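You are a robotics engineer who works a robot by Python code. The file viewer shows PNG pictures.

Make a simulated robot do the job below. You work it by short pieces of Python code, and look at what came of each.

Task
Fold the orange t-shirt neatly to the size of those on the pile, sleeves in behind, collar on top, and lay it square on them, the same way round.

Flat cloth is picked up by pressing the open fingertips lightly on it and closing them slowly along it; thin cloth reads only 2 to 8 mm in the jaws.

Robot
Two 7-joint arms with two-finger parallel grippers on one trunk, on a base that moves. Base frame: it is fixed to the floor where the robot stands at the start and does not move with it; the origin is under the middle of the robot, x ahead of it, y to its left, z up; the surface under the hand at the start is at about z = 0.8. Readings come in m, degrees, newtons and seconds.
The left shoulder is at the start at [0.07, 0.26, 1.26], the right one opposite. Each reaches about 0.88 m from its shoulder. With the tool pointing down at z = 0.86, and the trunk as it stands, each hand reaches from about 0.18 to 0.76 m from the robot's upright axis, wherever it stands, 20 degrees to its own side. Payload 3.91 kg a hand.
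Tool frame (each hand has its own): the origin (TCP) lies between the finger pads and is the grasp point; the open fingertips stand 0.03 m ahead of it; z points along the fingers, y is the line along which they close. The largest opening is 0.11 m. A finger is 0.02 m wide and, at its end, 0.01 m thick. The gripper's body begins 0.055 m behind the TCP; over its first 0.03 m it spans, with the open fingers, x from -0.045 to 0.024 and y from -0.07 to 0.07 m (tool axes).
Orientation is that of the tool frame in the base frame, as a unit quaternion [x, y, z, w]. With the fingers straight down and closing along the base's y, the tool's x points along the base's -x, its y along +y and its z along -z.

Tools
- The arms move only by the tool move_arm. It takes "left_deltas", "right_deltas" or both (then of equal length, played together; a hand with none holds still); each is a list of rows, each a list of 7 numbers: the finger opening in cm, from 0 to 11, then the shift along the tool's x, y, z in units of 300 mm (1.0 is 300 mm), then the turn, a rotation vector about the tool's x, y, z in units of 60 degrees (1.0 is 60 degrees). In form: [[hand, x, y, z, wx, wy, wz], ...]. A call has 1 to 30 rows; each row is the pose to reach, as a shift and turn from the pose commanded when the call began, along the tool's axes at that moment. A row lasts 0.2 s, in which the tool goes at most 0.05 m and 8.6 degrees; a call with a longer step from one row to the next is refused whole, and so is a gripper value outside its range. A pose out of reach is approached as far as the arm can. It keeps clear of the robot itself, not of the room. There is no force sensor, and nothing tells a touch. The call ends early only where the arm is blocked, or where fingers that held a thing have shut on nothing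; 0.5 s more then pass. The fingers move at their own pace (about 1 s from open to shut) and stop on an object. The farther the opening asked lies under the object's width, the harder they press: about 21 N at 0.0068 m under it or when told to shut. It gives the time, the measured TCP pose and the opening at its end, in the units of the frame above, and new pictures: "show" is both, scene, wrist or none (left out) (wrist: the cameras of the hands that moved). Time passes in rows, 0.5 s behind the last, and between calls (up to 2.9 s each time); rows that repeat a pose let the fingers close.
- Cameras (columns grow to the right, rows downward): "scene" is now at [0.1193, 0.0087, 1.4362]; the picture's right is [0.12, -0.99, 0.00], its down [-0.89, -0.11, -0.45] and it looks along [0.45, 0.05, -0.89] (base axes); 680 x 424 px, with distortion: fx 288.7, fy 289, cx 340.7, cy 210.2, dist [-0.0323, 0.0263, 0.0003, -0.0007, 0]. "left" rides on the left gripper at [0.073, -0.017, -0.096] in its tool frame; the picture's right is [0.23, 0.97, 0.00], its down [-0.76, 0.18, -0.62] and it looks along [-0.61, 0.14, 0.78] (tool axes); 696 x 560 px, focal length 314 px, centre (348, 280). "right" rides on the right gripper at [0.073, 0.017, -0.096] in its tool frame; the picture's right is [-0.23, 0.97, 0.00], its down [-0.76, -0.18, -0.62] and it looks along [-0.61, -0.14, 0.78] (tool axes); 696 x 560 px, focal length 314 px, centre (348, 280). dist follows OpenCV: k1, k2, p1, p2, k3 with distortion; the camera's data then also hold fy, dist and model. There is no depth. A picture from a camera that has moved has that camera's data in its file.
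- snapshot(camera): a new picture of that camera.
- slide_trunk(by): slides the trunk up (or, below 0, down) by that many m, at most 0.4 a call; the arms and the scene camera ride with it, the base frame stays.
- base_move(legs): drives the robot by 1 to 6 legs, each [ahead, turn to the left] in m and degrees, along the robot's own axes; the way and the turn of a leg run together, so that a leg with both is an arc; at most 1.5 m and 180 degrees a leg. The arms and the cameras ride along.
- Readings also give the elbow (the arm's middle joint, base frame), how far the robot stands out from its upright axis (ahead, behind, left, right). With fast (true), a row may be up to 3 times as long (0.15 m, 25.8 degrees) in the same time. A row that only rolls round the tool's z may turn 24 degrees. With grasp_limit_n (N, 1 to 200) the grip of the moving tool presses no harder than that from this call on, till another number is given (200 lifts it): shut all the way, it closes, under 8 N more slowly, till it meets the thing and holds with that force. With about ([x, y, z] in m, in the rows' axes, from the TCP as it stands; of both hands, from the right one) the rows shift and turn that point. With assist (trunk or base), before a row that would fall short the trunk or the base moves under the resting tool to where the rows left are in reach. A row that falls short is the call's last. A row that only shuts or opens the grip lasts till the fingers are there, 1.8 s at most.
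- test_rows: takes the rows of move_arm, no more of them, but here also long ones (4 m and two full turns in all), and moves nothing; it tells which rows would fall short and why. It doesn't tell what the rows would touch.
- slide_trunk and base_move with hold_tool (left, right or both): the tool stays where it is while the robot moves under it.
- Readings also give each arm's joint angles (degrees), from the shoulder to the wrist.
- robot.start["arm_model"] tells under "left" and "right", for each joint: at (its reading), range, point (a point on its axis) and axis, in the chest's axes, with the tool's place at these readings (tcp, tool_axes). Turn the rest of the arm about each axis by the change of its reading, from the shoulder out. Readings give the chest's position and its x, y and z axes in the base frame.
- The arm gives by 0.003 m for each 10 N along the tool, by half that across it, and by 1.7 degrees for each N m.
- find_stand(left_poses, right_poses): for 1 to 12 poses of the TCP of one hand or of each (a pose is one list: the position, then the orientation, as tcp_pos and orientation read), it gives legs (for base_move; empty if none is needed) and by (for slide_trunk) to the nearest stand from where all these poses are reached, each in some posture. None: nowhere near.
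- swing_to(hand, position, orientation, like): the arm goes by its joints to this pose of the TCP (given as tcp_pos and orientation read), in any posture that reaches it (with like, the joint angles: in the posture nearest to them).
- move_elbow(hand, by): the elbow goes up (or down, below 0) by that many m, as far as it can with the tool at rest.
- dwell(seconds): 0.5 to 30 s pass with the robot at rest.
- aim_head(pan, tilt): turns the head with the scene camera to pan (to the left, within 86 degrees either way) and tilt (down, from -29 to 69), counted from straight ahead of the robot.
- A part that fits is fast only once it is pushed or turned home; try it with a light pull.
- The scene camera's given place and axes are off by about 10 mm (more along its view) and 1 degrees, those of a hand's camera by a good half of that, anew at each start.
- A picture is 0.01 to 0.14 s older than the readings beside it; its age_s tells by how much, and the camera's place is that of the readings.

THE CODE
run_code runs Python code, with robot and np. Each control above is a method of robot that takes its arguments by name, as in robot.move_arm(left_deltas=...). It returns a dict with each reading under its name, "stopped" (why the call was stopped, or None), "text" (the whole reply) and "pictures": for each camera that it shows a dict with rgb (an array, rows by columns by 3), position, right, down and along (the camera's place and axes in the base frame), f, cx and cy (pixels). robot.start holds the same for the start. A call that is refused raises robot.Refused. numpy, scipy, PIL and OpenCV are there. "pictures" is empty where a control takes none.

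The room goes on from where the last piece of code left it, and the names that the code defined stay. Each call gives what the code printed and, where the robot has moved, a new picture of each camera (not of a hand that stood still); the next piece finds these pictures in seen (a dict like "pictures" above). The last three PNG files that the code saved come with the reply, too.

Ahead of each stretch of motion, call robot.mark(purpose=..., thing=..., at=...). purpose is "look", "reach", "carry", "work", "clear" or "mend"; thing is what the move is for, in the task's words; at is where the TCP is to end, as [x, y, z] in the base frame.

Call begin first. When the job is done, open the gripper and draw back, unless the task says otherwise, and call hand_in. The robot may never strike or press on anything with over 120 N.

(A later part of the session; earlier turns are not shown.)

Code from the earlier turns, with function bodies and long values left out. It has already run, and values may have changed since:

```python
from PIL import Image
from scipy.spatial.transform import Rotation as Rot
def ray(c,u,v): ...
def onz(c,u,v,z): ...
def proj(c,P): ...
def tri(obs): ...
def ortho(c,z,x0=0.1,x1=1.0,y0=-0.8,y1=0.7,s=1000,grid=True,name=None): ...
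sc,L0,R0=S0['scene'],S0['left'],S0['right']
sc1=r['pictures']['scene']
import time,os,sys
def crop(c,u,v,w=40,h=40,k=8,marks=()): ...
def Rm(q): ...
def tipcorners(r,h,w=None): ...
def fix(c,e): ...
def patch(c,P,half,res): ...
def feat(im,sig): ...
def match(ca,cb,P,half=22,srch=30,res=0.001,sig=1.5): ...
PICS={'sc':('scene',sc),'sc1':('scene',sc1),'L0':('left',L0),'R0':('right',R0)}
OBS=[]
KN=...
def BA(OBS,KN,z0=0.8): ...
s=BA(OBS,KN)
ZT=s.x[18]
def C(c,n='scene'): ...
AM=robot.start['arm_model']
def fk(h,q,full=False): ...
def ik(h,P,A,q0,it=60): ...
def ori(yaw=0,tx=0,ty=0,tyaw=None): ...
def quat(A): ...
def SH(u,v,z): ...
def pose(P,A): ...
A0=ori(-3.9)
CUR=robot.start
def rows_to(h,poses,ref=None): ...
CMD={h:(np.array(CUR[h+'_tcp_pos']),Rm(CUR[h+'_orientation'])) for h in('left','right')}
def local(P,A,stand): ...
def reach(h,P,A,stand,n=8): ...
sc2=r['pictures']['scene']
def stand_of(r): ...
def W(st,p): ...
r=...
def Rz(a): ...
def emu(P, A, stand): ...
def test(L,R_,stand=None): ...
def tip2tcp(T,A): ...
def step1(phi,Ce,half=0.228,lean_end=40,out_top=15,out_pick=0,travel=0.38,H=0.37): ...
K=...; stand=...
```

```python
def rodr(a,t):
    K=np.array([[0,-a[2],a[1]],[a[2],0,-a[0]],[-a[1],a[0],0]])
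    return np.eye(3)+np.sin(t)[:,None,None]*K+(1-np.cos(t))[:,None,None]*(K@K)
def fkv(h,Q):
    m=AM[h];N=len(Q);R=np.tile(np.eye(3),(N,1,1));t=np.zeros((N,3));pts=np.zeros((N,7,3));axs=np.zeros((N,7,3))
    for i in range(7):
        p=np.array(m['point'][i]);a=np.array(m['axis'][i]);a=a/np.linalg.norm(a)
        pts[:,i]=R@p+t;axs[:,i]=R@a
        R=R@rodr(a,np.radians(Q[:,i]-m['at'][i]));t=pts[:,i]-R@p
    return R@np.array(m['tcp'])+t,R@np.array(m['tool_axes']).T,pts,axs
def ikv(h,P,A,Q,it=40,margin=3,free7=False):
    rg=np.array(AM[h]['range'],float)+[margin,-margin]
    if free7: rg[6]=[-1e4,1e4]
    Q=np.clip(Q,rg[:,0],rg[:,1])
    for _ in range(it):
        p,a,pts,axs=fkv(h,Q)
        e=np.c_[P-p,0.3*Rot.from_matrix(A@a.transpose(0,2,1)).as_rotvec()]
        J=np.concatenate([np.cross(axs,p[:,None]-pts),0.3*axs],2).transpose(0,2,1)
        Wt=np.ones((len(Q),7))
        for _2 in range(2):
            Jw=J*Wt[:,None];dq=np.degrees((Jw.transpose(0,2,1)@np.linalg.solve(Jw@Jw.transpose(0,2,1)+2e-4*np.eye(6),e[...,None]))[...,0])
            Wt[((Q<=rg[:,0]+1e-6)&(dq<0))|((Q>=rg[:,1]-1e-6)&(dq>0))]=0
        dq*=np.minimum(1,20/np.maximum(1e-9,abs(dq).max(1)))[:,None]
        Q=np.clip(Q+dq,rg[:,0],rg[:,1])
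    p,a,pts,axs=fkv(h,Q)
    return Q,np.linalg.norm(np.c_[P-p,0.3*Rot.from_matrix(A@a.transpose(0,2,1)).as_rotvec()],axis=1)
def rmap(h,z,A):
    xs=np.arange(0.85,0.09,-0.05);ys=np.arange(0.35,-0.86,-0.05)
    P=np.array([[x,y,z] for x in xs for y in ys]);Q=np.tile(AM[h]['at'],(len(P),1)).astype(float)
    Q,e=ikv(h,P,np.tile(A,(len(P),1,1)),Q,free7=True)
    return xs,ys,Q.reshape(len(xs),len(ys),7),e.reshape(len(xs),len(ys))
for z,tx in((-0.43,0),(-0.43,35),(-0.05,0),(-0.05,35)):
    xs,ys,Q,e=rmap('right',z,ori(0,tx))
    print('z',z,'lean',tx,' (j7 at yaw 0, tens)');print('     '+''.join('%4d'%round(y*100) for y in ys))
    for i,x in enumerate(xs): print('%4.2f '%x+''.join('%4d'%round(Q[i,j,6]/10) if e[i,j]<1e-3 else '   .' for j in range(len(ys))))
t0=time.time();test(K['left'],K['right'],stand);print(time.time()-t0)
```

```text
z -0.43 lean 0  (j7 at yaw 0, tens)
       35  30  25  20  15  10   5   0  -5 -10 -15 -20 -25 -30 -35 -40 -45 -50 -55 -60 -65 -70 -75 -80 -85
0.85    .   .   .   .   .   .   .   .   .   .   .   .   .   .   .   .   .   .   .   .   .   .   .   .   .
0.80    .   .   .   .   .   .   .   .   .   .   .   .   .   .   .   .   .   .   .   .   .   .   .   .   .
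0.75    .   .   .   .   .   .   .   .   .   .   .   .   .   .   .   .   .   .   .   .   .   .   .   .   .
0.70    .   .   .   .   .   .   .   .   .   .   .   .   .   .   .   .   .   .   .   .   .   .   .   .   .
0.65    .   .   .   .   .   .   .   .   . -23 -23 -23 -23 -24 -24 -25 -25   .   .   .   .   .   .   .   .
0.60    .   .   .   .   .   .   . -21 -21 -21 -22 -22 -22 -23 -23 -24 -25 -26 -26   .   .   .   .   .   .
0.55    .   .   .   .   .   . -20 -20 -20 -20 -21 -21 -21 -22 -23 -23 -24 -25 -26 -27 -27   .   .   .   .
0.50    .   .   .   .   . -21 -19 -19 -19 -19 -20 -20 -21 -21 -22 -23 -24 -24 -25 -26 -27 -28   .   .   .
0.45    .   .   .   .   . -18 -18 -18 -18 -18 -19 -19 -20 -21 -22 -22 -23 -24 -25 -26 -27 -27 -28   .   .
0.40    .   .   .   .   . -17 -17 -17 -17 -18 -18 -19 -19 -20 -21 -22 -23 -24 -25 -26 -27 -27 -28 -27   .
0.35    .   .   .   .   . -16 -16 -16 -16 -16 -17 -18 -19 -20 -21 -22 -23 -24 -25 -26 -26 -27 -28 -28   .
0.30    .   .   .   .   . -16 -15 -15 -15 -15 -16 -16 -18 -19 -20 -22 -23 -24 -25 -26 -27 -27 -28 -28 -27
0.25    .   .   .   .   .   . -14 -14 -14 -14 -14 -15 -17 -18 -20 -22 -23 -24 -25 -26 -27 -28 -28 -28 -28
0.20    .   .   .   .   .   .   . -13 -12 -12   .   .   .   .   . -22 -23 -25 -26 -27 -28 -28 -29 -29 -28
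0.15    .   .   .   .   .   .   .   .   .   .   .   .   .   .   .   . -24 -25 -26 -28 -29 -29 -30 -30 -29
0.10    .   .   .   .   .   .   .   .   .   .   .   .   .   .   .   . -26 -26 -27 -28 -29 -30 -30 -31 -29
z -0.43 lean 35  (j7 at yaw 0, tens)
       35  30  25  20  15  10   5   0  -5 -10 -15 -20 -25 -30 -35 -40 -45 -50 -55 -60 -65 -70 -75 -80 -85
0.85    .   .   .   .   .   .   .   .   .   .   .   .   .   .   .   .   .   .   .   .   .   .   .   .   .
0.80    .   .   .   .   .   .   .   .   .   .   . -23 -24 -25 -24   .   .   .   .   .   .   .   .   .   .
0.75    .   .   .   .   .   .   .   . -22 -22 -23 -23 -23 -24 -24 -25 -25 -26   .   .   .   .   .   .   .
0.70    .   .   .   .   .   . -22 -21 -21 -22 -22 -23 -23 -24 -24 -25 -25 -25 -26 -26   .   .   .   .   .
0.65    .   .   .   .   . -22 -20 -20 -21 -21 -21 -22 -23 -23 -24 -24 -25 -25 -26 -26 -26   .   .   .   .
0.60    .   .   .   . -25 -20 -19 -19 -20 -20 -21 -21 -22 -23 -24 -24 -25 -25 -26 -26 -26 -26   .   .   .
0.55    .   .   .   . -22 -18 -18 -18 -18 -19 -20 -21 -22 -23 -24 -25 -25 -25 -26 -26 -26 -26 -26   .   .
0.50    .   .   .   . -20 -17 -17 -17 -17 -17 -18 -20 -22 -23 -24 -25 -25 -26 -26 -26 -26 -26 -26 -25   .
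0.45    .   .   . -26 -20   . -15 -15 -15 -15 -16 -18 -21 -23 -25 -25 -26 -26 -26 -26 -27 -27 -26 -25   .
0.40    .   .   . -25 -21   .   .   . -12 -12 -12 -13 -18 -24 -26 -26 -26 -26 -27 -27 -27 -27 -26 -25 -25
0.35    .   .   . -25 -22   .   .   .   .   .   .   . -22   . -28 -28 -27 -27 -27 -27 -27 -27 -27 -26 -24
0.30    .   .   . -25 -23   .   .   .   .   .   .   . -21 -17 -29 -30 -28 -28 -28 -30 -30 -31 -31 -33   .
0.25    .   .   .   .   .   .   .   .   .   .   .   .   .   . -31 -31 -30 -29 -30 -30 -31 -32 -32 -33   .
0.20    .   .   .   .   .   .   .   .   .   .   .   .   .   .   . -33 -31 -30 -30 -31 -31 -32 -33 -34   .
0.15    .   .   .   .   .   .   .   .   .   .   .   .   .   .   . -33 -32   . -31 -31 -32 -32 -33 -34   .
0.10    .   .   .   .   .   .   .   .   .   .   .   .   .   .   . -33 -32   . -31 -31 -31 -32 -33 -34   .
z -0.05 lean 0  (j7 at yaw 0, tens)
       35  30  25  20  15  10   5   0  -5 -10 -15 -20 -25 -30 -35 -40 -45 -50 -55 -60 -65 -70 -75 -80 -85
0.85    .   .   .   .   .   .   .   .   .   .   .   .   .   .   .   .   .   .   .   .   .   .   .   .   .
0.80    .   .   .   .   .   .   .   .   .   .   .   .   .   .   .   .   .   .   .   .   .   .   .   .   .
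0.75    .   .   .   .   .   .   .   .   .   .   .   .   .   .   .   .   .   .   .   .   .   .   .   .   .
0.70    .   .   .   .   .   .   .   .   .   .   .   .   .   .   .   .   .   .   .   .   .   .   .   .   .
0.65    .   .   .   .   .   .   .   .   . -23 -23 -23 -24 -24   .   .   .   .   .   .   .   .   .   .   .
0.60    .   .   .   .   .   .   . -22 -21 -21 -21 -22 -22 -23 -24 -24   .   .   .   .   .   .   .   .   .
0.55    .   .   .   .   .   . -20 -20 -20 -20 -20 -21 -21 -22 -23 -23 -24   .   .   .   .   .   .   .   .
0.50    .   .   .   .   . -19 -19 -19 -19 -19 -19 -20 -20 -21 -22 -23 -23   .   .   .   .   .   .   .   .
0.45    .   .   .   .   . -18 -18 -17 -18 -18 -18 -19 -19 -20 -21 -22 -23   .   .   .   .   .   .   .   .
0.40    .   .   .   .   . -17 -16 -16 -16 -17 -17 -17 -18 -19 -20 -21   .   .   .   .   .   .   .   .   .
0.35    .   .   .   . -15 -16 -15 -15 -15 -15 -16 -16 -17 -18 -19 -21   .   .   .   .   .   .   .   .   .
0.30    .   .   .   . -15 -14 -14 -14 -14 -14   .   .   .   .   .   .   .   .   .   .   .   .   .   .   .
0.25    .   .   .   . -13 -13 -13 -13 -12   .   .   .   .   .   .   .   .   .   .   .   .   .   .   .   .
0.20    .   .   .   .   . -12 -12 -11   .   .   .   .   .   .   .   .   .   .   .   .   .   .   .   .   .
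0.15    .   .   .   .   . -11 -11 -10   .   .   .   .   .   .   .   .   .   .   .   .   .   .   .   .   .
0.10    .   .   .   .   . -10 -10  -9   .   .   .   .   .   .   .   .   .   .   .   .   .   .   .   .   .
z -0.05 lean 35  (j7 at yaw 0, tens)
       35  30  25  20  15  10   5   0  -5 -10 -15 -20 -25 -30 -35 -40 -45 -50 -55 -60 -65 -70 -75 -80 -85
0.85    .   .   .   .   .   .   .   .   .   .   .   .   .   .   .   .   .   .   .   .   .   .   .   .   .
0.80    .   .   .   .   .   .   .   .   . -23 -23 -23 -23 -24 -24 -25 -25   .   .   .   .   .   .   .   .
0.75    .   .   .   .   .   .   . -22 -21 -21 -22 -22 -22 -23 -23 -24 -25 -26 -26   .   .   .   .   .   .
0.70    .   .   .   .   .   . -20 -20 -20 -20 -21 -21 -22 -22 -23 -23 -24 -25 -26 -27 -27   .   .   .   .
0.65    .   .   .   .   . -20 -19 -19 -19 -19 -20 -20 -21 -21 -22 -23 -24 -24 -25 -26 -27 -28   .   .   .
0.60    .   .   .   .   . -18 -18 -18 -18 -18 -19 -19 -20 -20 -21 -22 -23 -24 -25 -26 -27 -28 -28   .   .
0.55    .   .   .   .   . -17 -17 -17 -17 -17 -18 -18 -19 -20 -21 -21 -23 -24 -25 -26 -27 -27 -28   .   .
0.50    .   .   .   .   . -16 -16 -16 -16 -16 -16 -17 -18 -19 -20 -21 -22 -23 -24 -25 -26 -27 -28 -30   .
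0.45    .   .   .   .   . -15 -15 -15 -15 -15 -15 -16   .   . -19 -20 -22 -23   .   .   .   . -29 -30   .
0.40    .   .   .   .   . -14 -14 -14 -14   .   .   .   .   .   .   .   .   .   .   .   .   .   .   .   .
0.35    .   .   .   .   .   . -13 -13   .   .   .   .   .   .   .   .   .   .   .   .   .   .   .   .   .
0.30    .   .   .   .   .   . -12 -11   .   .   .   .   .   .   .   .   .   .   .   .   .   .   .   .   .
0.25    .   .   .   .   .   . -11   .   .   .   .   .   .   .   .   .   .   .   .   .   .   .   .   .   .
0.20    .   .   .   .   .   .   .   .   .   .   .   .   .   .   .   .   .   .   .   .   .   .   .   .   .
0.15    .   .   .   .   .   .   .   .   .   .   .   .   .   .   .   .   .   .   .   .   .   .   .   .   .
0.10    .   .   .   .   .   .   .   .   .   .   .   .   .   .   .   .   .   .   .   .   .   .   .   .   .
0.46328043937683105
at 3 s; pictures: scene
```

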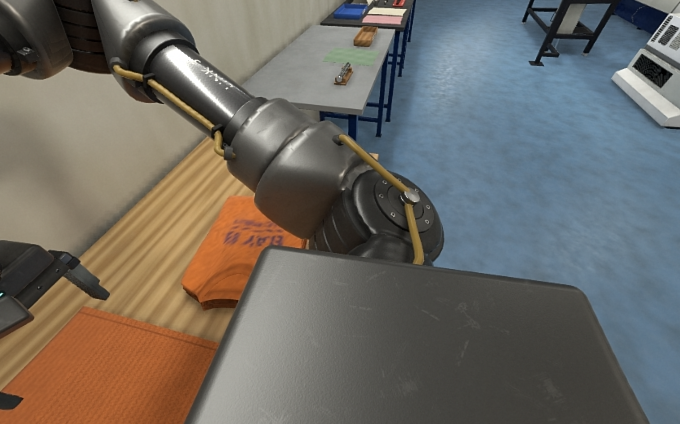

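```python
from scipy.spatial.transform import Slerp
def step1(phi,Ce,half=0.218,lean_top=(30,35),lean_end=(20,30),lean_pick=(0,0),travel=0.37,H=0.365,vf=0.34):
    yaw0=-3.9;yaw=yaw0+phi
    U=Rz(yaw)[:,0];V=Rz(yaw)[:,1];Ce=np.r_[Ce,ZT];Ct=Ce+travel*V+[0,0,H]
    C0=SH(0,vf,ZT);out={}
    for i,(h,sg,fl) in enumerate((('left',-1,0),('right',1,180))):
        K=[]
        A=ori(yaw0+fl,lean_pick[i],0,yaw0);U0=Rz(yaw0)[:,0]
        K.append((5,tip2tcp(C0+sg*half*U0+[0,0,0.08],A),A));K.append((5,tip2tcp(C0+sg*half*U0,A),A))
        for t in(0.25,0.5,0.75,1):
            y=yaw0+phi*t;A=ori(y+fl,lean_pick[i]*(1-t),lean_top[i]*t,y);c=C0+(Ct-C0)*t
            K.append((0,tip2tcp(c+sg*half*Rz(y)[:,0],A),A))
        for t in(0.25,0.5,0.75,1):
            A=ori(yaw+fl,0,lean_top[i]+(lean_end[i]-lean_top[i])*t,yaw);c=Ct+(Ce+[0,0,0.012]-Ct)*t
            K.append((0,tip2tcp(c+sg*half*U,A),A))
        K.append((3,K[-1][1]-0.03*A[:,2]+[0,0,0.06],A))
        out[h]=K
    return out
def with_roll(K,stand,h,cw):
    # put rows in front that roll the hand the long way round (cw degrees, clockwise from above, robot's own axes)
    P0,A0_=CMD[h];x,y,hd,dz=stand;Z=Rz(hd)
    Pw=Z@P0+[x,y,dz];pre=[]
    for t in(0.25,0.5,0.75):
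        pre.append((5,Pw+(K[0][1]-Pw)*t*0.6,Z@Rz(-cw*t)@A0_))
    return pre+K
def test1(stand,**kw):
    K=step1(**kw)
    return test(with_roll(K['left'],stand,'left',stand[2]+4),with_roll(K['right'],stand,'right',stand[2]+184),stand)
import re
def short(t): return ' || '.join(re.sub(r'\(1 is at the shoulder\)','',l).split('degrees')[0] for l in t.split('\n'))
for stand in [(0.1,-0.3,60,0),(0.1,-0.25,60,0),(0.1,-0.25,55,0),(0.1,-0.25,55,0.08),(0.12,-0.25,50,0),(0.1,-0.25,65,0.05)]:
    for phi,Ce in((-20,(0.46,-0.10)),(-25,(0.45,-0.08)),(-20,(0.46,-0.06))):
        print(stand,phi,Ce,short(test1(stand,phi=phi,Ce=Ce)))
```

```text
(0.1, -0.3, 60, 0) -20 (0.46, -0.1) right hand would fall short: row 3 (row 3: joint 3, 7 at its end ; short by 0.039 m and 191.0 
(0.1, -0.3, 60, 0) -25 (0.45, -0.08) right hand would fall short: row 3 (row 3: joint 3, 7 at its end ; short by 0.039 m and 191.0 
(0.1, -0.3, 60, 0) -20 (0.46, -0.06) right hand would fall short: row 3 (row 3: joint 3, 7 at its end ; short by 0.039 m and 191.0 
(0.1, -0.25, 60, 0) -20 (0.46, -0.1) left hand would fall short: row 13, 14 (row 13: joint 2, 5 at its end ; short by 0.06 m and 1.0  || right hand would fall short: row 3 (row 3: joint 3, 7 at its end ; short by 0.039 m and 190.0 
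(0.1, -0.25, 60, 0) -25 (0.45, -0.08) left hand would fall short: row 14 (row 14: joint 2, 5 at its end ; short by 0.012 m and 1.0  || right hand would fall short: row 3 (row 3: joint 3, 7 at its end ; short by 0.039 m and 190.0 
(0.1, -0.25, 60, 0) -20 (0.46, -0.06) left hand would fall short: row 14 (row 14: joint 2, 5 at its end ; short by 0.023 m and 1.0  || right hand would fall short: row 3 (row 3: joint 3, 7 at its end ; short by 0.039 m and 190.0 
(0.1, -0.25, 55, 0) -20 (0.46, -0.1) left hand would fall short: row 13, 14 (row 13: joint 2, 5 at its end ; short by 0.043 m and 0.0  || right hand would fall short: row 4, 5, 6, 7, 8, 9, 10, 11, 12, 13, 14 (row 4: joint 3, 7 at its end ; short by 0.106 m and 153.0 
(0.1, -0.25, 55, 0) -25 (0.45, -0.08) right hand would fall short: row 4, 5, 6, 7, 8, 9, 10, 11, 12, 13, 14 (row 4: joint 3, 7 at its end ; short by 0.106 m and 153.0 
(0.1, -0.25, 55, 0) -20 (0.46, -0.06) right hand would fall short: row 4, 5, 6, 7, 8, 9, 10, 11, 12, 13, 14 (row 4: joint 3, 7 at its end ; short by 0.106 m and 153.0 
(0.1, -0.25, 55, 0.08) -20 (0.46, -0.1) left hand would fall short: row 14 (row 14: the arm would meet the robot's body; short by 0.086 m and 0.0  || right hand would fall short: row 4, 5, 6, 7, 8, 9, 10, 11, 12, 13, 14 (row 4: joint 3, 7 at its end ; short by 0.121 m and 154.0 
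(0.1, -0.25, 55, 0.08) -25 (0.45, -0.08) right hand would fall short: row 4, 5, 6, 7, 8, 9, 10, 11, 12, 13, 14 (row 4: joint 3, 7 at its end ; short by 0.121 m and 154.0 
(0.1, -0.25, 55, 0.08) -20 (0.46, -0.06) right hand would fall short: row 4, 5, 6, 7, 8, 9, 10, 11, 12, 13, 14 (row 4: joint 3, 7 at its end ; short by 0.121 m and 154.0 
(0.12, -0.25, 50, 0) -20 (0.46, -0.1) left hand would fall short: row 13, 14 (row 13: joint 2, 7 at its end ; short by 0.064 m and 1.0  || right hand would fall short: row 4, 5, 6, 7, 8, 9, 10, 11, 12, 13, 14 (row 4: joint 3, 7 at its end ; short by 0.098 m and 152.0 
(0.12, -0.25, 50, 0) -25 (0.45, -0.08) left hand would fall short: row 14 (row 14: joint 2, 5, 7 at its end ; short by 0.064 m and 0.0  || right hand would fall short: row 4, 5, 6, 7, 8, 9, 10, 11, 12, 13, 14 (row 4: joint 3, 7 at its end ; short by 0.098 m and 152.0 
(0.12, -0.25, 50, 0) -20 (0.46, -0.06) left hand would fall short: row 14 (row 14: joint 2, 7 at its end ; short by 0.079 m and 0.0  || right hand would fall short: row 4, 5, 6, 7, 8, 9, 10, 11, 12, 13, 14 (row 4: joint 3, 7 at its end ; short by 0.098 m and 152.0 
(0.1, -0.25, 65, 0.05) -20 (0.46, -0.1) left hand would fall short: row 13, 14 (row 13: joint 2, 5 at its end ; short by 0.054 m and 1.0  || right hand would fall short: row 3 (row 3: joint 3, 7 at its end ; short by 0.044 m and 189.0 
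(0.1, -0.25, 65, 0.05) -25 (0.45, -0.08) left hand would fall short: row 14 (row 14: joint 2, 5 at its end ; short by 0.023 m and 0.0  || right hand would fall short: row 3 (row 3: joint 3, 7 at its end ; short by 0.044 m and 189.0 
(0.1, -0.25, 65, 0.05) -20 (0.46, -0.06) left hand would fall short: row 14 (row 14: joint 2, 5 at its end ; short by 0.034 m and 0.0  || right hand would fall short: row 3 (row 3: joint 3, 7 at its end ; short by 0.044 m and 189.0
at 3 s; pictures: scene
```

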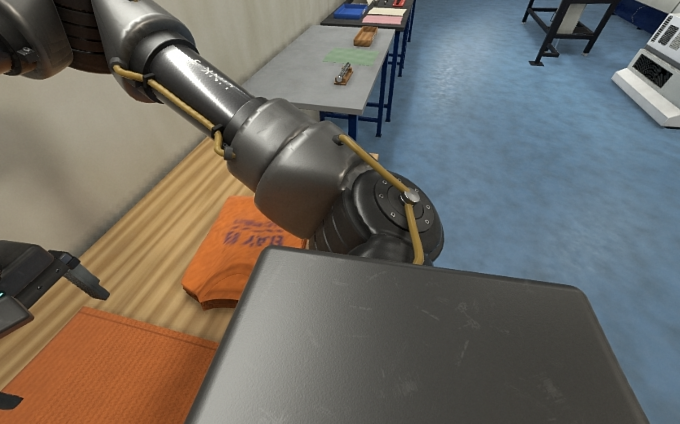

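```python
def rows_to(h,poses,ref=None):
    P0,A0_=ref if ref is not None else CMD[h]
    out=[];prev=np.zeros(3)
    for w,P,A in poses:
        d=A0_.T@(np.array(P)-P0)/0.3;rv=Rot.from_matrix(A0_.T@A).as_rotvec();n=np.linalg.norm(rv)
        if n>1e-6:
            alt=rv*(1-2*np.pi/n)
            if np.linalg.norm(alt-prev)<np.linalg.norm(rv-prev): rv=alt
        prev=rv
        out.append([float(w)]+[float(x) for x in d]+[float(x) for x in rv/np.radians(60)])
    return out
for stand in [(0.1,-0.3,60,0),(0.08,-0.3,60,0),(0.08,-0.3,55,0),(0.1,-0.3,50,0),(0.05,-0.3,55,0),(0.08,-0.33,55,0),(0.08,-0.3,55,-0.06),(0.08,-0.3,55,0.05)]:
    for phi,Ce in((-20,(0.46,-0.10)),(-25,(0.45,-0.08))):
        print(stand,phi,Ce,short(test1(stand,phi=phi,Ce=Ce)))
```

```text
(0.1, -0.3, 60, 0) -20 (0.46, -0.1) every row is in reach
(0.1, -0.3, 60, 0) -25 (0.45, -0.08) every row is in reach
(0.08, -0.3, 60, 0) -20 (0.46, -0.1) every row is in reach
(0.08, -0.3, 60, 0) -25 (0.45, -0.08) every row is in reach
(0.08, -0.3, 55, 0) -20 (0.46, -0.1) every row is in reach
(0.08, -0.3, 55, 0) -25 (0.45, -0.08) every row is in reach
(0.1, -0.3, 50, 0) -20 (0.46, -0.1) left hand would fall short: row 14 (row 14: joint 2, 7 at its end ; short by 0.012 m and 0.0 
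(0.1, -0.3, 50, 0) -25 (0.45, -0.08) every row is in reach
(0.05, -0.3, 55, 0) -20 (0.46, -0.1) right hand would fall short: row 5 (row 5: joint 3 at its end ; short by 0.05 m and 0.0 
(0.05, -0.3, 55, 0) -25 (0.45, -0.08) right hand would fall short: row 5 (row 5: joint 3 at its end ; short by 0.05 m and 0.0 
(0.08, -0.33, 55, 0) -20 (0.46, -0.1) right hand would fall short: row 5, 6 (row 5: joint 3 at its end ; short by 0.06 m and 0.0 
(0.08, -0.33, 55, 0) -25 (0.45, -0.08) right hand would fall short: row 5, 6 (row 5: joint 3 at its end ; short by 0.06 m and 0.0 
(0.08, -0.3, 55, -0.06) -20 (0.46, -0.1) every row is in reach
(0.08, -0.3, 55, -0.06) -25 (0.45, -0.08) every row is in reach
(0.08, -0.3, 55, 0.05) -20 (0.46, -0.1) right hand would fall short: row 5 (row 5: joint 3 at its end ; short by 0.021 m and 0.0 
(0.08, -0.3, 55, 0.05) -25 (0.45, -0.08) right hand would fall short: row 5 (row 5: joint 3 at its end ; short by 0.021 m and 0.0
at 3 s; pictures: scene
```

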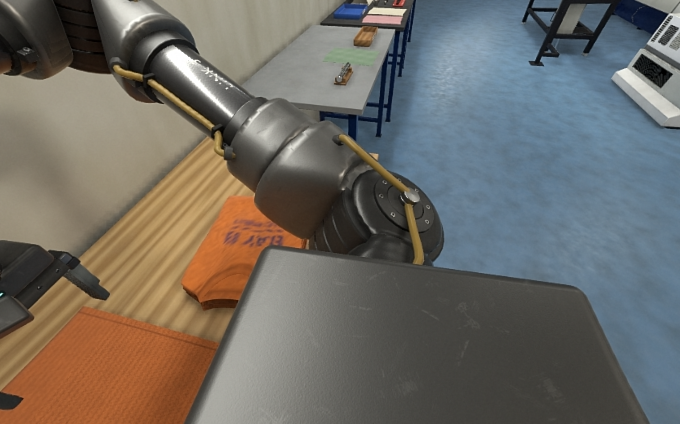

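```python
ZP=0.84;PY=3.8;PU=Rz(PY)[:,0];PV=Rz(PY)[:,1];PN=np.array([0.277,-0.714,ZP])  # pile: near corner at the fold end
def lay_test(stand,flR,leans,cwR):
    out={}
    for h,v,fl in(('left',0.32,-90),('right',0.015,flR)):
        K=[]
        for (u,z),ln in zip([(0.03,0.53),(0.15,0.40),(0.28,0.27),(0.2,0.24),(0.1,0.16),(0.02,0.02)],leans):
            A=ori(PY+fl,ln,0,PY);K.append((0,tip2tcp(PN+u*PU+v*PV+[0,0,z],A),A))
        K.append((3,K[-1][1]-0.06*A[:,2],A))
        out[h]=K
    return short(test(with_roll(out['left'],stand,'left',90),with_roll(out['right'],stand,'right',cwR),stand))
for stand in[(-0.2,-0.56,4,0),(-0.2,-0.56,4,0.15),(-0.15,-0.56,4,0.15),(-0.15,-0.56,4,0.08),(-0.1,-0.56,4,0.15),(-0.2,-0.5,0,0.1)]:
    for leans in([30,30,35,35,35,40],[15,20,30,30,30,30],[45,45,45,45,45,45]):
        print(stand,leans,lay_test(stand,90,leans,270))
```

```text
(-0.2, -0.56, 4, 0) [30, 30, 35, 35, 35, 40] every row is in reach
(-0.2, -0.56, 4, 0) [15, 20, 30, 30, 30, 30] every row is in reach
(-0.2, -0.56, 4, 0) [45, 45, 45, 45, 45, 45] left hand would fall short: row 10 (row 10: joint 3, 5 at its end ; short by 0.042 m and 1.0  || right hand would fall short: row 10 (row 10: joint 3, 5 at its end ; short by 0.056 m and 0.0 
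(-0.2, -0.56, 4, 0.15) [30, 30, 35, 35, 35, 40] every row is in reach
(-0.2, -0.56, 4, 0.15) [15, 20, 30, 30, 30, 30] every row is in reach
(-0.2, -0.56, 4, 0.15) [45, 45, 45, 45, 45, 45] every row is in reach
(-0.15, -0.56, 4, 0.15) [30, 30, 35, 35, 35, 40] every row is in reach
(-0.15, -0.56, 4, 0.15) [15, 20, 30, 30, 30, 30] every row is in reach
(-0.15, -0.56, 4, 0.15) [45, 45, 45, 45, 45, 45] left hand would fall short: row 4 (row 4: joint 1, 4 at its end ; short by 0.005 m and 2.0  || right hand would fall short: row 4, 5 (row 4: joint 3, 4 at its end ; short by 0.022 m and 49.0 
(-0.15, -0.56, 4, 0.08) [30, 30, 35, 35, 35, 40] left hand would fall short: row 10 (row 10: joint 3, 5 at its end ; short by 0.052 m and 0.0  || right hand would fall short: row 10 (row 10: joint 3, 5 at its end ; short by 0.057 m and 0.0 
(-0.15, -0.56, 4, 0.08) [15, 20, 30, 30, 30, 30] every row is in reach
(-0.15, -0.56, 4, 0.08) [45, 45, 45, 45, 45, 45] left hand would fall short: row 9, 10 (row 9: joint 3, 5 at its end ; short by 0.072 m and 1.0  || right hand would fall short: row 9, 10 (row 9: joint 3, 5 at its end ; short by 0.091 m and 0.0 
(-0.1, -0.56, 4, 0.15) [30, 30, 35, 35, 35, 40] left hand would fall short: row 9, 10 (row 9: joint 3, 5 at its end ; short by 0.009 m and 2.0  || right hand would fall short: row 9, 10 (row 9: joint 3, 5 at its end ; short by 0.051 m and 5.0 
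(-0.1, -0.56, 4, 0.15) [15, 20, 30, 30, 30, 30] every row is in reach
(-0.1, -0.56, 4, 0.15) [45, 45, 45, 45, 45, 45] left hand would fall short: row 4, 5, 8, 9, 10 (row 4: joint 4 at its end ; short by 0.046 m and 19.0  || right hand would fall short: row 4, 5, 8, 9, 10 (row 4: joint 4 at its end ; short by 0.039 m and 80.0 
(-0.2, -0.5, 0, 0.1) [30, 30, 35, 35, 35, 40] every row is in reach
(-0.2, -0.5, 0, 0.1) [15, 20, 30, 30, 30, 30] every row is in reach
(-0.2, -0.5, 0, 0.1) [45, 45, 45, 45, 45, 45] left hand would fall short: row 10 (row 10: joint 3, 5 at its end ; short by 0.04 m and 0.0
at 3 s; pictures: scene
```

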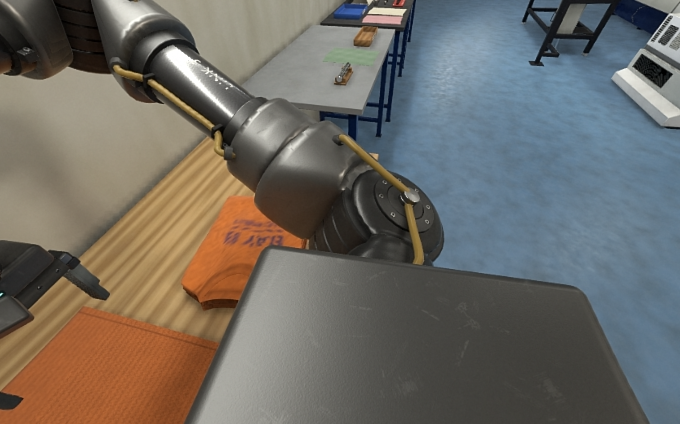

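```python
for kw in(dict(phi=-20,Ce=(0.46,-0.10)),dict(phi=-10,Ce=(0.48,-0.12)),dict(phi=0,Ce=(0.50,-0.15))):
    K=step1(**kw)
    r=robot.find_stand(left_poses=[pose(P,A) for w,P,A in K['left'][1:]],right_poses=[pose(P,A) for w,P,A in K['right'][1:]]);print(kw,stand_of(r))
# poses that pin the stand: far out to both sides and ahead
for st_ in [(0.075,-0.3,60),(0.15,-0.3,60),(0.075,-0.3,-75),(0.075,-0.3,90),(0.15,-0.3,90)]:
    A=ori(st_[2])
    Lp=[pose(W(st_,p),A) for p in([0.6,0.26,0.86],[0.07,0.80,0.86],[0.45,-0.05,0.86])]
    Rp=[pose(W(st_,p),A) for p in([0.6,-0.26,0.86],[0.07,-0.80,0.86],[0.45,0.05,0.86])]
    print(st_,stand_of(robot.find_stand(left_poses=Lp,right_poses=Rp)))
```

```text
{'phi': -20, 'Ce': (0.46, -0.1)} None
{'phi': -10, 'Ce': (0.48, -0.12)} None
{'phi': 0, 'Ce': (0.5, -0.15)} None
(0.075, -0.3, 60) (np.float64(0.0), np.float64(-0.375), 60, -0.2)
(0.15, -0.3, 60) None
(0.075, -0.3, -75) None
(0.075, -0.3, 90) None
(0.15, -0.3, 90) None
at 3 s; pictures: scene
```

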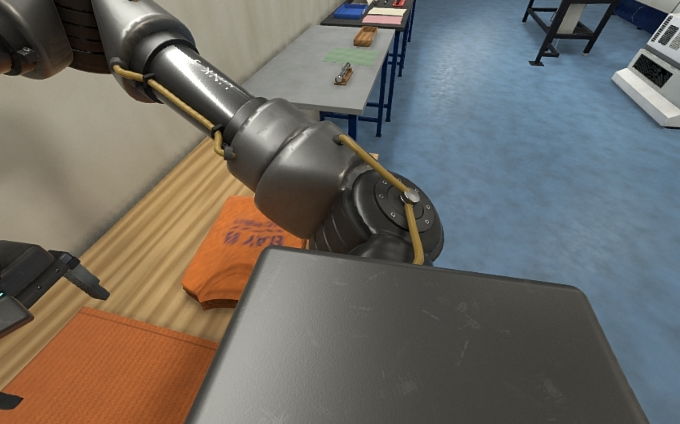

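```python
def pin(st_):
    A=ori(st_[2])
    Lp=[pose(W(st_,p),A) for p in([0.6,0.26,0.9],[0.1,0.78,0.9],[0.45,-0.03,0.9],[0.4,0.68,0.9])]
    Rp=[pose(W(st_,p),A) for p in([0.6,-0.26,0.9],[0.1,-0.78,0.9],[0.45,0.03,0.9],[0.4,-0.68,0.9])]
    r=stand_of(robot.find_stand(left_poses=Lp,right_poses=Rp));return None if r is None else tuple(float(v) for v in r)
t0=time.time()
for hd in(0,30,45,60,-45,-60,-75):
    print(hd,[(x,pin((x,-0.3,hd))) for x in(-0.3,0.0,0.075,0.15)])
print(time.time()-t0)
K=step1(phi=-20,Ce=(0.46,-0.10))
for dx in(-0.075,-0.15,-0.3):
    r=robot.find_stand(left_poses=[pose(P+[dx,0,0],A) for w,P,A in K['left'][1:]],right_poses=[pose(P+[dx,0,0],A) for w,P,A in K['right'][1:]]);print(dx,stand_of(r))
```

```text
0 [(-0.3, (-0.15, -0.3, 0.0, -0.2)), (0.0, (0.0, -0.3, 0.0, -0.2)), (0.075, (0.075, -0.3, 0.0, -0.2)), (0.15, (0.15, -0.3, -15.0, -0.1))]
30 [(-0.3, (-0.225, -0.225, 15.0, 0.0)), (0.0, (0.075, -0.225, 15.0, 0.0)), (0.075, (0.15, -0.225, 15.0, 0.0)), (0.15, (0.15, -0.3, 15.0, -0.1))]
45 [(-0.3, (-0.225, -0.15, 30.0, -0.2)), (0.0, (0.075, -0.15, 30.0, -0.2)), (0.075, (0.075, -0.225, 30.0, -0.1)), (0.15, (0.075, -0.225, 30.0, -0.2))]
60 [(-0.3, (-0.225, -0.225, 60.0, -0.2)), (0.0, (0.0, -0.3, 60.0, -0.2)), (0.075, (0.075, -0.15, 30.0, -0.1)), (0.15, None)]
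-45 [(-0.3, (-0.225, -0.375, -60.0, -0.1)), (0.0, (0.075, -0.3, -60.0, -0.1)), (0.075, (0.075, -0.3, -60.0, -0.1)), (0.15, (0.075, -0.375, -30.0, -0.2))]
-60 [(-0.3, (-0.3, -0.3, -60.0, -0.2)), (0.0, (0.0, -0.3, -60.0, -0.2)), (0.075, (0.075, -0.3, -60.0, -0.2)), (0.15, (0.075, -0.3, -60.0, -0.2))]
-75 [(-0.3, (-0.225, -0.375, -90.0, -0.1)), (0.0, (0.0, -0.375, -90.0, -0.1)), (0.075, None), (0.15, None)]
5.006572961807251
-0.075 (np.float64(0.0), np.float64(-0.3), 60, 0.0)
-0.15 (np.float64(0.0), np.float64(-0.3), 60, 0.1)
-0.3 (np.float64(0.0), np.float64(-0.3), 60, 0.1)
at 3 s; pictures: scene
```

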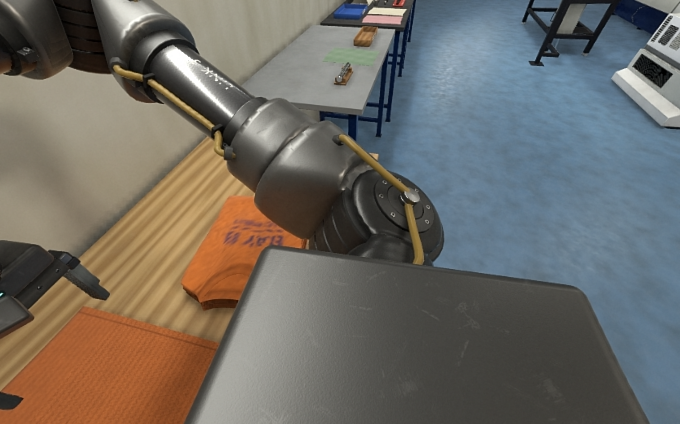

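```python
for stand in [(0.075,-0.27,52,0),(0.075,-0.27,52,-0.05),(0.075,-0.29,52,-0.05),(0.065,-0.28,52,-0.05),(0.085,-0.28,48,-0.05),(0.06,-0.28,55,-0.05),(0.075,-0.25,52,0),(0.075,-0.28,52,-0.1)]:
    for phi,Ce in((-20,(0.46,-0.10)),(-25,(0.45,-0.08)),(-25,(0.45,-0.11))):
        print(stand,phi,Ce,short(test1(stand,phi=phi,Ce=Ce)))
```

```text
(0.075, -0.27, 52, 0) -20 (0.46, -0.1) left hand would fall short: row 14 (row 14: joint 2, 5 at its end ; short by 0.045 m and 1.0 
(0.075, -0.27, 52, 0) -25 (0.45, -0.08) every row is in reach
(0.075, -0.27, 52, 0) -25 (0.45, -0.11) every row is in reach
(0.075, -0.27, 52, -0.05) -20 (0.46, -0.1) every row is in reach
(0.075, -0.27, 52, -0.05) -25 (0.45, -0.08) every row is in reach
(0.075, -0.27, 52, -0.05) -25 (0.45, -0.11) every row is in reach
(0.075, -0.29, 52, -0.05) -20 (0.46, -0.1) every row is in reach
(0.075, -0.29, 52, -0.05) -25 (0.45, -0.08) every row is in reach
(0.075, -0.29, 52, -0.05) -25 (0.45, -0.11) every row is in reach
(0.065, -0.28, 52, -0.05) -20 (0.46, -0.1) every row is in reach
(0.065, -0.28, 52, -0.05) -25 (0.45, -0.08) every row is in reach
(0.065, -0.28, 52, -0.05) -25 (0.45, -0.11) every row is in reach
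(0.085, -0.28, 48, -0.05) -20 (0.46, -0.1) left hand would fall short: row 14 (row 14: joint 2, 7 at its end ; short by 0.078 m and 0.0 
(0.085, -0.28, 48, -0.05) -25 (0.45, -0.08) every row is in reach
(0.085, -0.28, 48, -0.05) -25 (0.45, -0.11) left hand would fall short: row 14 (row 14: the arm would meet the robot's body; short by 0.022 m and 0.0 
(0.06, -0.28, 55, -0.05) -20 (0.46, -0.1) every row is in reach
(0.06, -0.28, 55, -0.05) -25 (0.45, -0.08) every row is in reach
(0.06, -0.28, 55, -0.05) -25 (0.45, -0.11) every row is in reach
(0.075, -0.25, 52, 0) -20 (0.46, -0.1) left hand would fall short: row 13, 14 (row 13: joint 2, 5 at its end ; short by 0.022 m and 0.0 
(0.075, -0.25, 52, 0) -25 (0.45, -0.08) every row is in reach
(0.075, -0.25, 52, 0) -25 (0.45, -0.11) left hand would fall short: row 14 (row 14: joint 2, 5 at its end ; short by 0.089 m and 0.0 
(0.075, -0.28, 52, -0.1) -20 (0.46, -0.1) every row is in reach
(0.075, -0.28, 52, -0.1) -25 (0.45, -0.08) right hand would fall short: row 14 (row 14: joint 4 at its end ; short by 0.019 m and 0.0 
(0.075, -0.28, 52, -0.1) -25 (0.45, -0.11) right hand would fall short: row 14 (row 14: joint 4 at its end ; short by 0.036 m and 0.0
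at 3 s; pictures: scene
```

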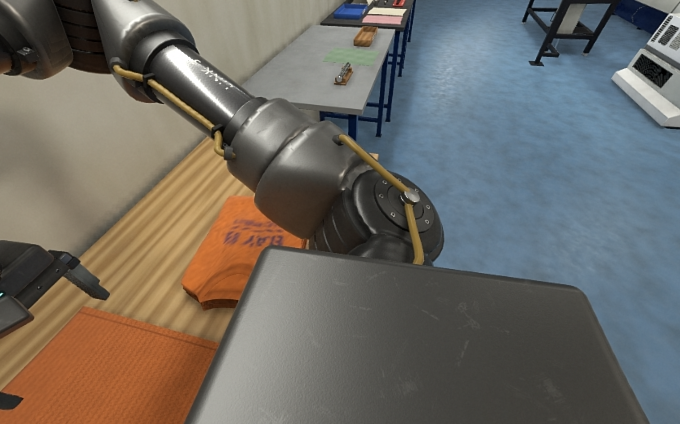

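```python
def upd(r):
    global CUR
    CUR=r
    for h in('left','right'): CMD[h]=(np.array(r[h+'_tcp_pos']),Rm(r[h+'_orientation']))
    return r
robot.mark(purpose='reach',thing='the orange t-shirt',at=[float(v) for v in SH(-0.218,0.34,0.83)])
robot.aim_head(pan=-5,tilt=52)
r=upd(robot.base_move(legs=[[-0.05,90],[-0.37,0],[0,-38],[0.162,0]]))
print(r['stopped']);print(r['text'])
```

```text
None
t: 14.5
left_tcp_pos: [0.1478, 0.3062, 1.1174]
left_orientation: [-0.433, 0.901, -0.001, 0.0]
left_width: 0.11
left_joint angles: [123.5, 37.8, -118.9, 108.1, -75.0, 22.5, 156.7]
left_elbow: [-0.09, 0.289, 1.422]
right_tcp_pos: [0.4504, -0.0318, 1.1427]
right_orientation: [-0.431, 0.902, 0.0, 0.0]
right_width: 0.11
right_joint angles: [115.8, 24.5, -93.5, 121.4, -83.8, 23.8, -172.5]
right_elbow: [0.612, -0.211, 1.414]
trunk travel left (down, up): [-0.77, 0.17]
robot x, y, heading: [0.064, -0.2729, 51.0]
stands out: [0.56, 0.28, 0.55, 0.45]
chest position: [0.0622, -0.2732, 1.26]
chest axes: [[0.6272, 0.7788, 0.0008], [-0.7788, 0.6272, 0.0], [-0.0005, -0.0007, 1.0]]
head pan, tilt: [-5.0, 52.0]
at 15 s; pictures: scene, right, left
```

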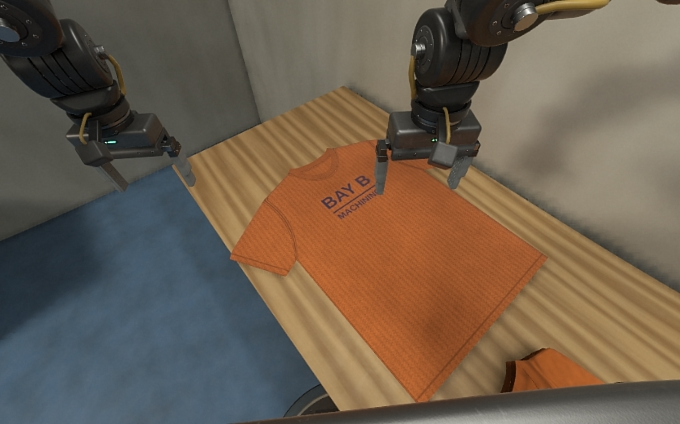

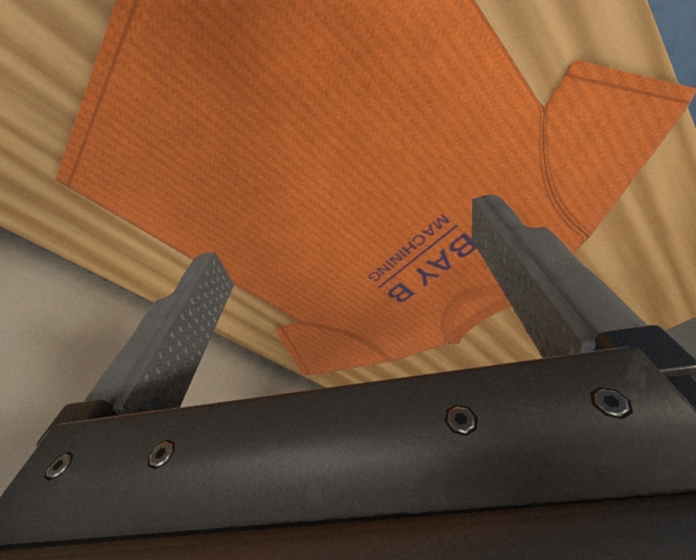

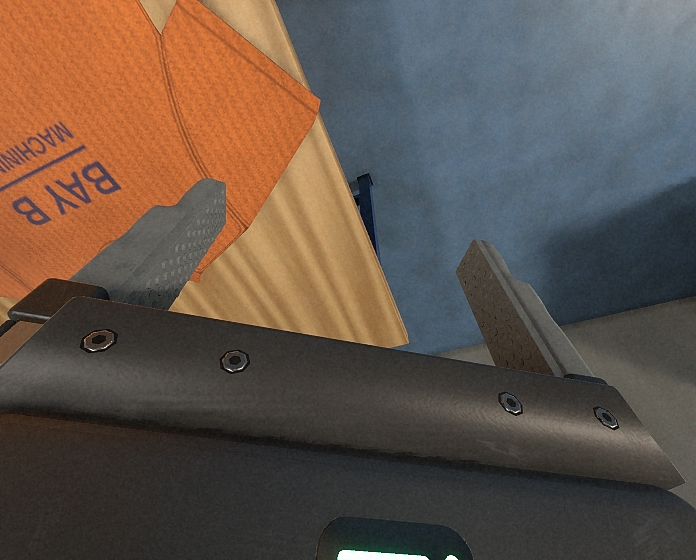

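```python
PICS.update({'sc3':('scene',seen['scene']),'L3':('left',seen['left']),'R3':('right',seen['right'])})
GRP={'sc':0,'sc1':0,'L0':0,'R0':0,'sc3':1,'L3':1,'R3':1}
def CP(k): return C(PICS[k][1],PICS[k][0])
a=[ortho(CP(k),ZT,x0=0.1,x1=1.0,y0=-0.45,y1=0.5,s=900) for k in('sc3','R3','L3','sc')]
Image.fromarray(np.vstack([np.hstack(a[:2]),np.hstack(a[2:])])).save('o1.png')
seeds2={n:s.x[19+2*i:21+2*i] for i,(n,P,o) in enumerate(OBS)}
seeds2.update({'shN':(0.355,0.383),'slNtip':(0.18,0.285)})
for n,p in seeds2.items():
    P=np.r_[p,ZT];ref='sc3' if n=='slNtip' else 'sc';line=n
    for k in('sc3','L3','R3'):
        m=match(CP(ref),CP(k),P,srch=15,sig=2.0)
        if m: line+=' | %s %s %.2f'%(k,np.round((onz(CP(k),*m[0],ZT)-P)[:2]*1000,1),m[1])
    print(line)
```

```text
hemfar | sc3 [-0.2  0.5] 0.99 | R3 [-0.1  1.3] 0.99
hemnear
colN | sc3 [-0.6  0.1] 0.98 | L3 [-5.4  6.7] 0.60
colF | sc3 [-0.2  1.1] 0.99 | R3 [0.8 1.6] 0.98
slFlow | R3 [0.8 1.4] 0.98
slFtip | sc3 [ -1.2 -10.5] 0.62 | R3 [2.  1.7] 0.94
pitF | sc3 [0.3 0.3] 0.99 | R3 [1.2 1. ] 0.98
pitN | sc3 [-0.3  0.8] 0.98 | R3 [0.8 1. ] 0.97
slNlow | sc3 [-0.5  0.7] 0.99 | R3 [1.4 0.4] 0.97
shF | sc3 [-0.9  0.6] 0.98 | R3 [1.2 1. ] 0.99
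B1 | sc3 [-0.5  0.9] 0.97 | L3 [-2.7  1. ] 0.88 | R3 [-0.4  1.8] 0.73
A | sc3 [-0.6  1. ] 0.97 | L3 [-3.1  1. ] 0.93 | R3 [-0.   1.9] 0.94
B2 | sc3 [-0.4  0.9] 0.96 | L3 [-3.9  1.2] 0.87 | R3 [0.2 1.9] 0.91
M | sc3 [-0.9  0.8] 0.97 | L3 [-3.2  1.3] 0.86 | R3 [-0.5  1.9] 0.89
H | sc3 [-0.5  0.8] 0.93 | L3 [-3.5  1.3] 0.78 | R3 [-0.2  1.8] 0.86
G | sc3 [-12.3   1.8] 0.40 | R3 [-0.   1.9] 0.90
Y | sc3 [-0.4  1.1] 0.98 | L3 [-3.4  1.2] 0.91 | R3 [-0.   1.9] 0.92
shN | sc3 [-0.5  0.3] 0.99 | L3 [-2.   1.3] 0.99 | R3 [0.  0.2] 0.99
slNtip | sc3 [-0.  0.] 1.00 | L3 [-2.   1.4] 0.98
at 15 s; pictures: o1.png
```

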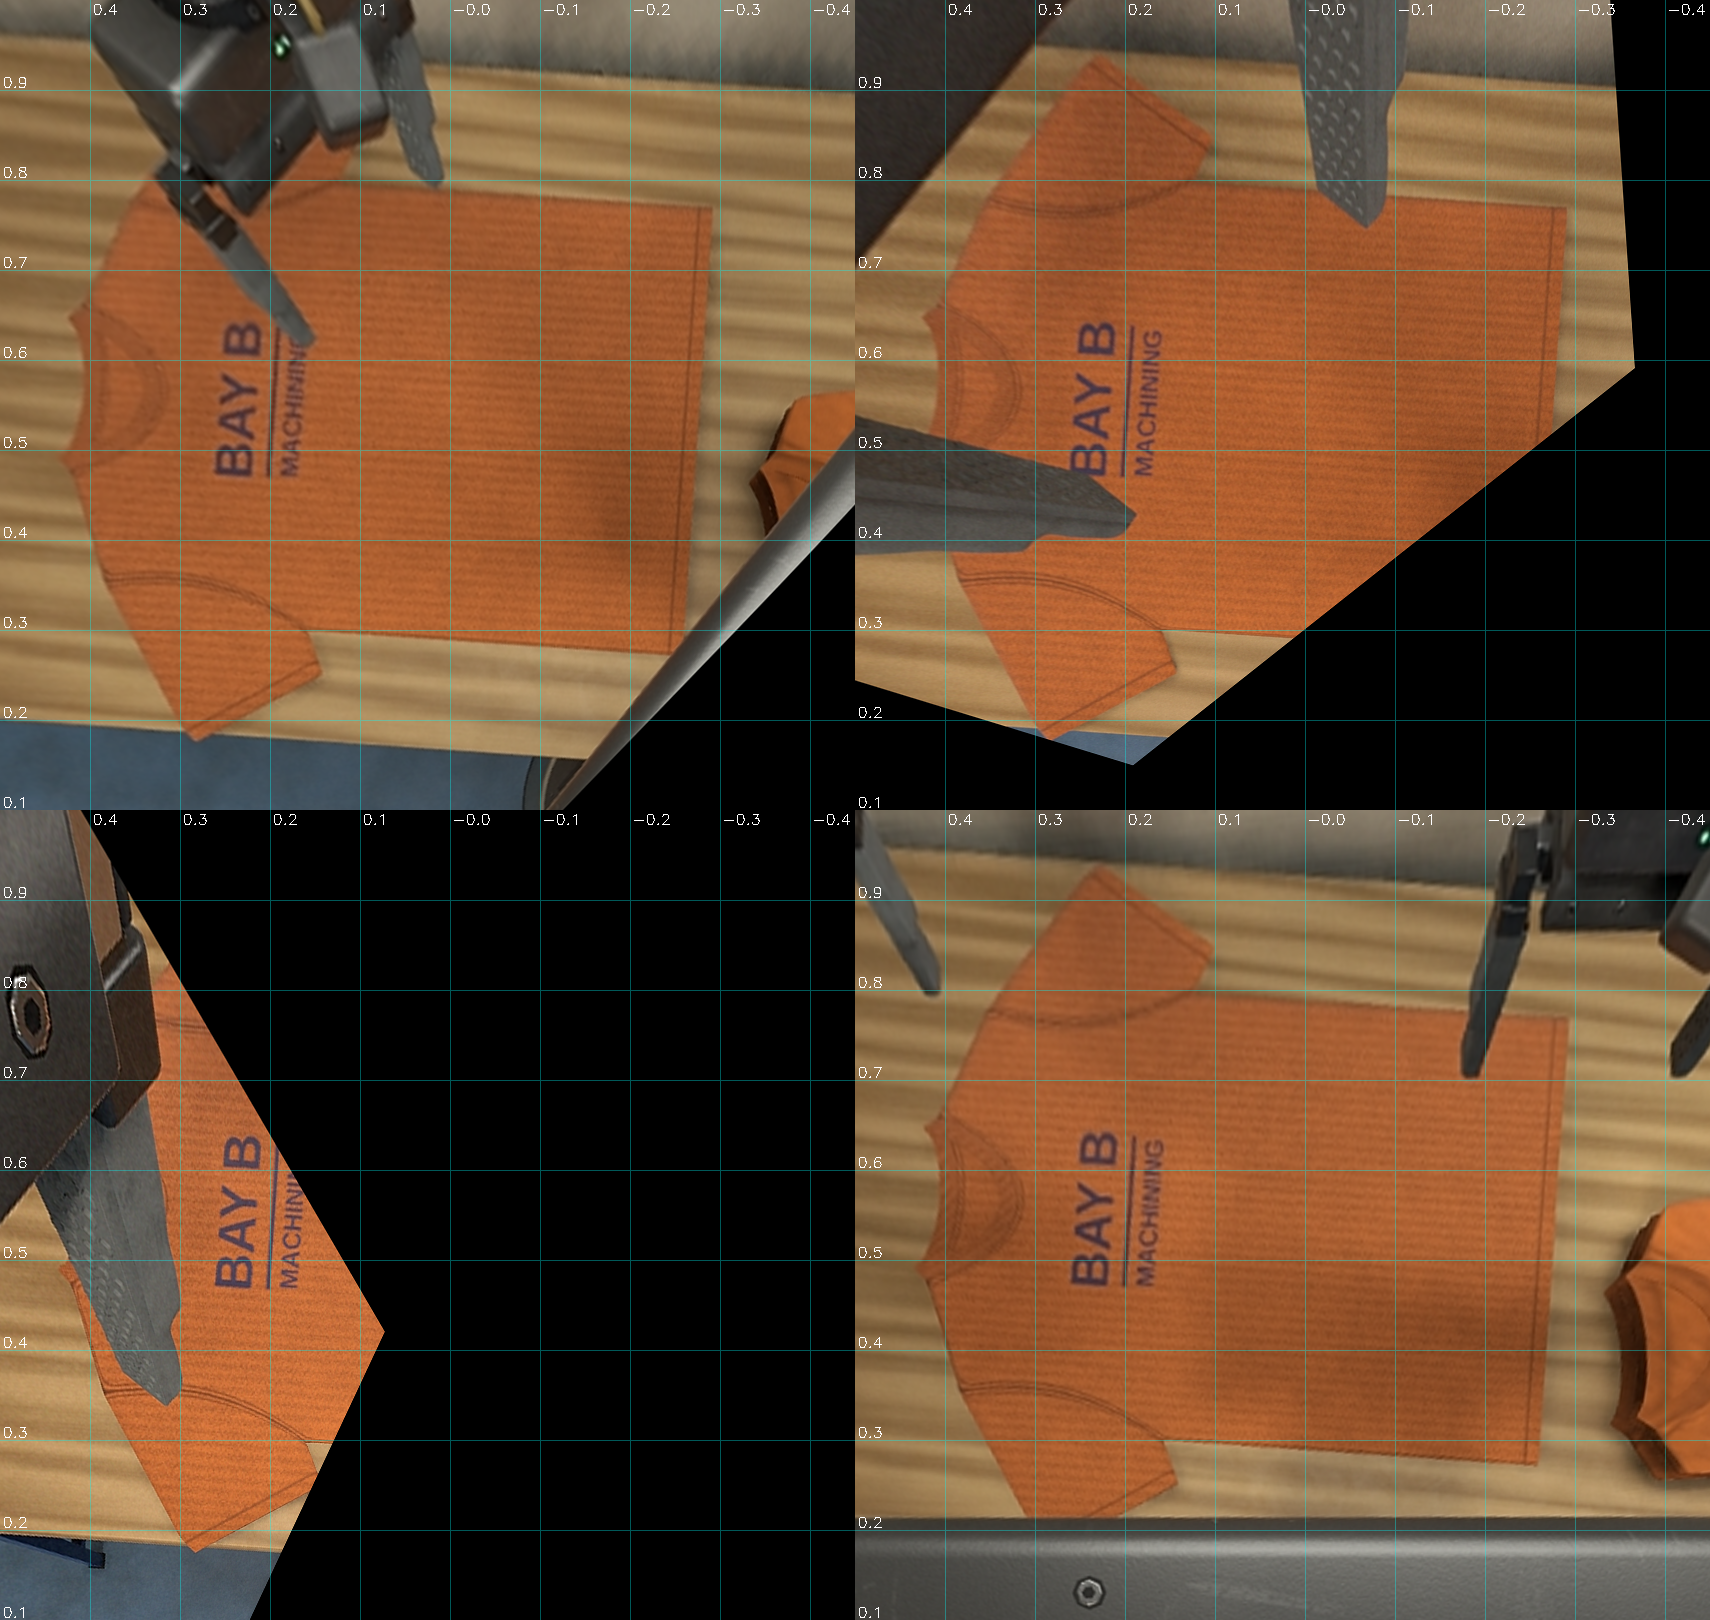

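```python
def gather(keys,seeds2,thr=0.85):
    out=[]
    for n,p in seeds2.items():
        P=np.r_[p,ZT];ref='sc3' if n=='slNtip' else 'sc';o=[(ref,proj(CP(ref),P))]
        for k in keys:
            if k==ref: continue
            m=match(CP(ref),CP(k),P,srch=8,sig=2.0)
            if m and m[1]>thr:o.append((k,m[0]))
        if len(o)>1: out.append((n,P,o))
    return out
OBS=gather(list(PICS),seeds2);s=BA(OBS,KN);ZT=s.x[18]
seeds2={n:s.x[19+2*i:21+2*i] for i,(n,P,o) in enumerate(OBS)}
def interp(K,ts):
    """K: list of (w,P,A), evenly spaced in parameter 0..1 -> poses at ts (piecewise linear / slerp)"""
    x=np.linspace(0,1,len(K));sl=Slerp(x,Rot.from_matrix([k[2] for k in K]))
    Pm=np.array([k[1] for k in K]);w=np.array([k[0] for k in K],float)
    return [(float(np.interp(t,x,w)),np.array([np.interp(t,x,Pm[:,i]) for i in range(3)]),sl(t).as_matrix()) for t in ts]
def ease(n,a=0.2,b=0.25):
    t=(np.arange(n)+0.5)/n;v=np.minimum(1,np.minimum(t/a if a else 1,(1-t)/b if b else 1));v=np.maximum(v,0.15)*np.ones(n);c=np.cumsum(v);return c/c[-1]
def steps(h,T):
    P,A=CMD[h];m=[0,0]
    for w,p,a in T:
        m[0]=max(m[0],np.linalg.norm(p-P));m[1]=max(m[1],np.degrees(Rot.from_matrix(A.T@a).magnitude()));P,A=p,a
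    return np.round(m,3)
def go(L=None,R_=None,show='both',check=True,**kw):
    global CUR
    d={}
    for h,T in(('left',L),('right',R_)):
        if T is not None: d[h+'_deltas']=rows_to(h,T)
    if check:
        t=robot.test_rows(**d)['text']
        if 'every row' not in t: print('NOT RUN:',t);return None
    r=robot.move_arm(show=show,**d,**kw);CUR=r
    for h,T in(('left',L),('right',R_)):
        if T is None: continue
        CMD[h]=(np.array(T[-1][1]),np.array(T[-1][2]))
        e=np.array(r[h+'_tcp_pos'])-CMD[h][0]
        print(h,'tcp',r[h+'_tcp_pos'],'err mm',np.round(e*1000,1),'deg',round(np.degrees(Rot.from_matrix(CMD[h][1].T@Rm(r[h+'_orientation'])).magnitude()),1),'w',r[h+'_width'],'q',r[h+'_joint angles'])
    print('t',r['t'],'stopped:',r['stopped'],'chest',r['chest position'])
    if r['stopped']: print(r['text']);upd(r)
    return r
robot.mark(purpose='reach',thing='the orange t-shirt',at=[float(v) for v in SH(-0.218,0.34,0.83)])
r=upd(robot.slide_trunk(by=-0.05));print(r['text'])
VF=0.34;HALF=0.218
def approach(h,Pe,Ae,cw,n,w1,lift=0.0):
    P0,A0_=CMD[h];T=[];w0=CUR[h+'_width']*100
    res=Rot.from_matrix(Ae@(Rz(-cw)@A0_).T).as_rotvec()
    for t,tp in zip(ease(n,0.05,0.05),ease(n,0.3,0.3)):
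        P=P0+(Pe-P0)*tp;P[2]=P0[2]+(Pe[2]-P0[2])*tp**1.5+lift*np.sin(np.pi*tp)
        T.append((round(w0+(w1-w0)*min(1,t*2),1),P,Rot.from_rotvec(res*t).as_matrix()@Rz(-cw*t)@A0_))
    return T
TL=approach('left',SH(-HALF,VF,ZT+0.03+0.035),ori(-3.9),55,30,5)
TR=approach('right',SH(HALF,VF,ZT+0.03+0.035),ori(176.1),235,30,5)
print(steps('left',TL),steps('right',TR),test(TL,TR))
```

```text
rms 0.49595646890805795 z 0.7996232284674686 +- 0.0013173174405921812
scene [ -2.7563  -4.5132 -15.4157] [-0.9846 -0.3545  0.51  ]
left [0.1325 3.1361 3.5603] [ 0.3156 -0.1635 -0.6346]
right [ 1.5645 -3.6758  8.224 ] [0.2431 0.3699 0.0063]
t: 15.7
left_tcp_pos: [0.1479, 0.3067, 1.0677]
left_orientation: [-0.433, 0.901, -0.001, 0.0]
left_width: 0.11
left_joint angles: [123.6, 37.9, -118.9, 108.1, -75.1, 22.6, 156.6]
left_elbow: [-0.09, 0.288, 1.372]
right_tcp_pos: [0.4504, -0.0312, 1.0931]
right_orientation: [-0.431, 0.902, 0.0, 0.0]
right_width: 0.11
right_joint angles: [115.9, 24.4, -93.3, 121.3, -83.9, 23.9, -172.5]
right_elbow: [0.611, -0.211, 1.364]
trunk travel left (down, up): [-0.72, 0.22]
robot x, y, heading: [0.0639, -0.2729, 51.0]
stands out: [0.56, 0.28, 0.55, 0.45]
chest position: [0.0624, -0.2728, 1.2096]
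chest axes: [[0.6272, 0.7788, 0.0004], [-0.7788, 0.6272, 0.0], [-0.0003, -0.0003, 1.0]]
head pan, tilt: [-5.0, 52.0]
[0.019 1.927] [0.021 8.197] every row is in reach
at 16 s; pictures: scene, right, left
```

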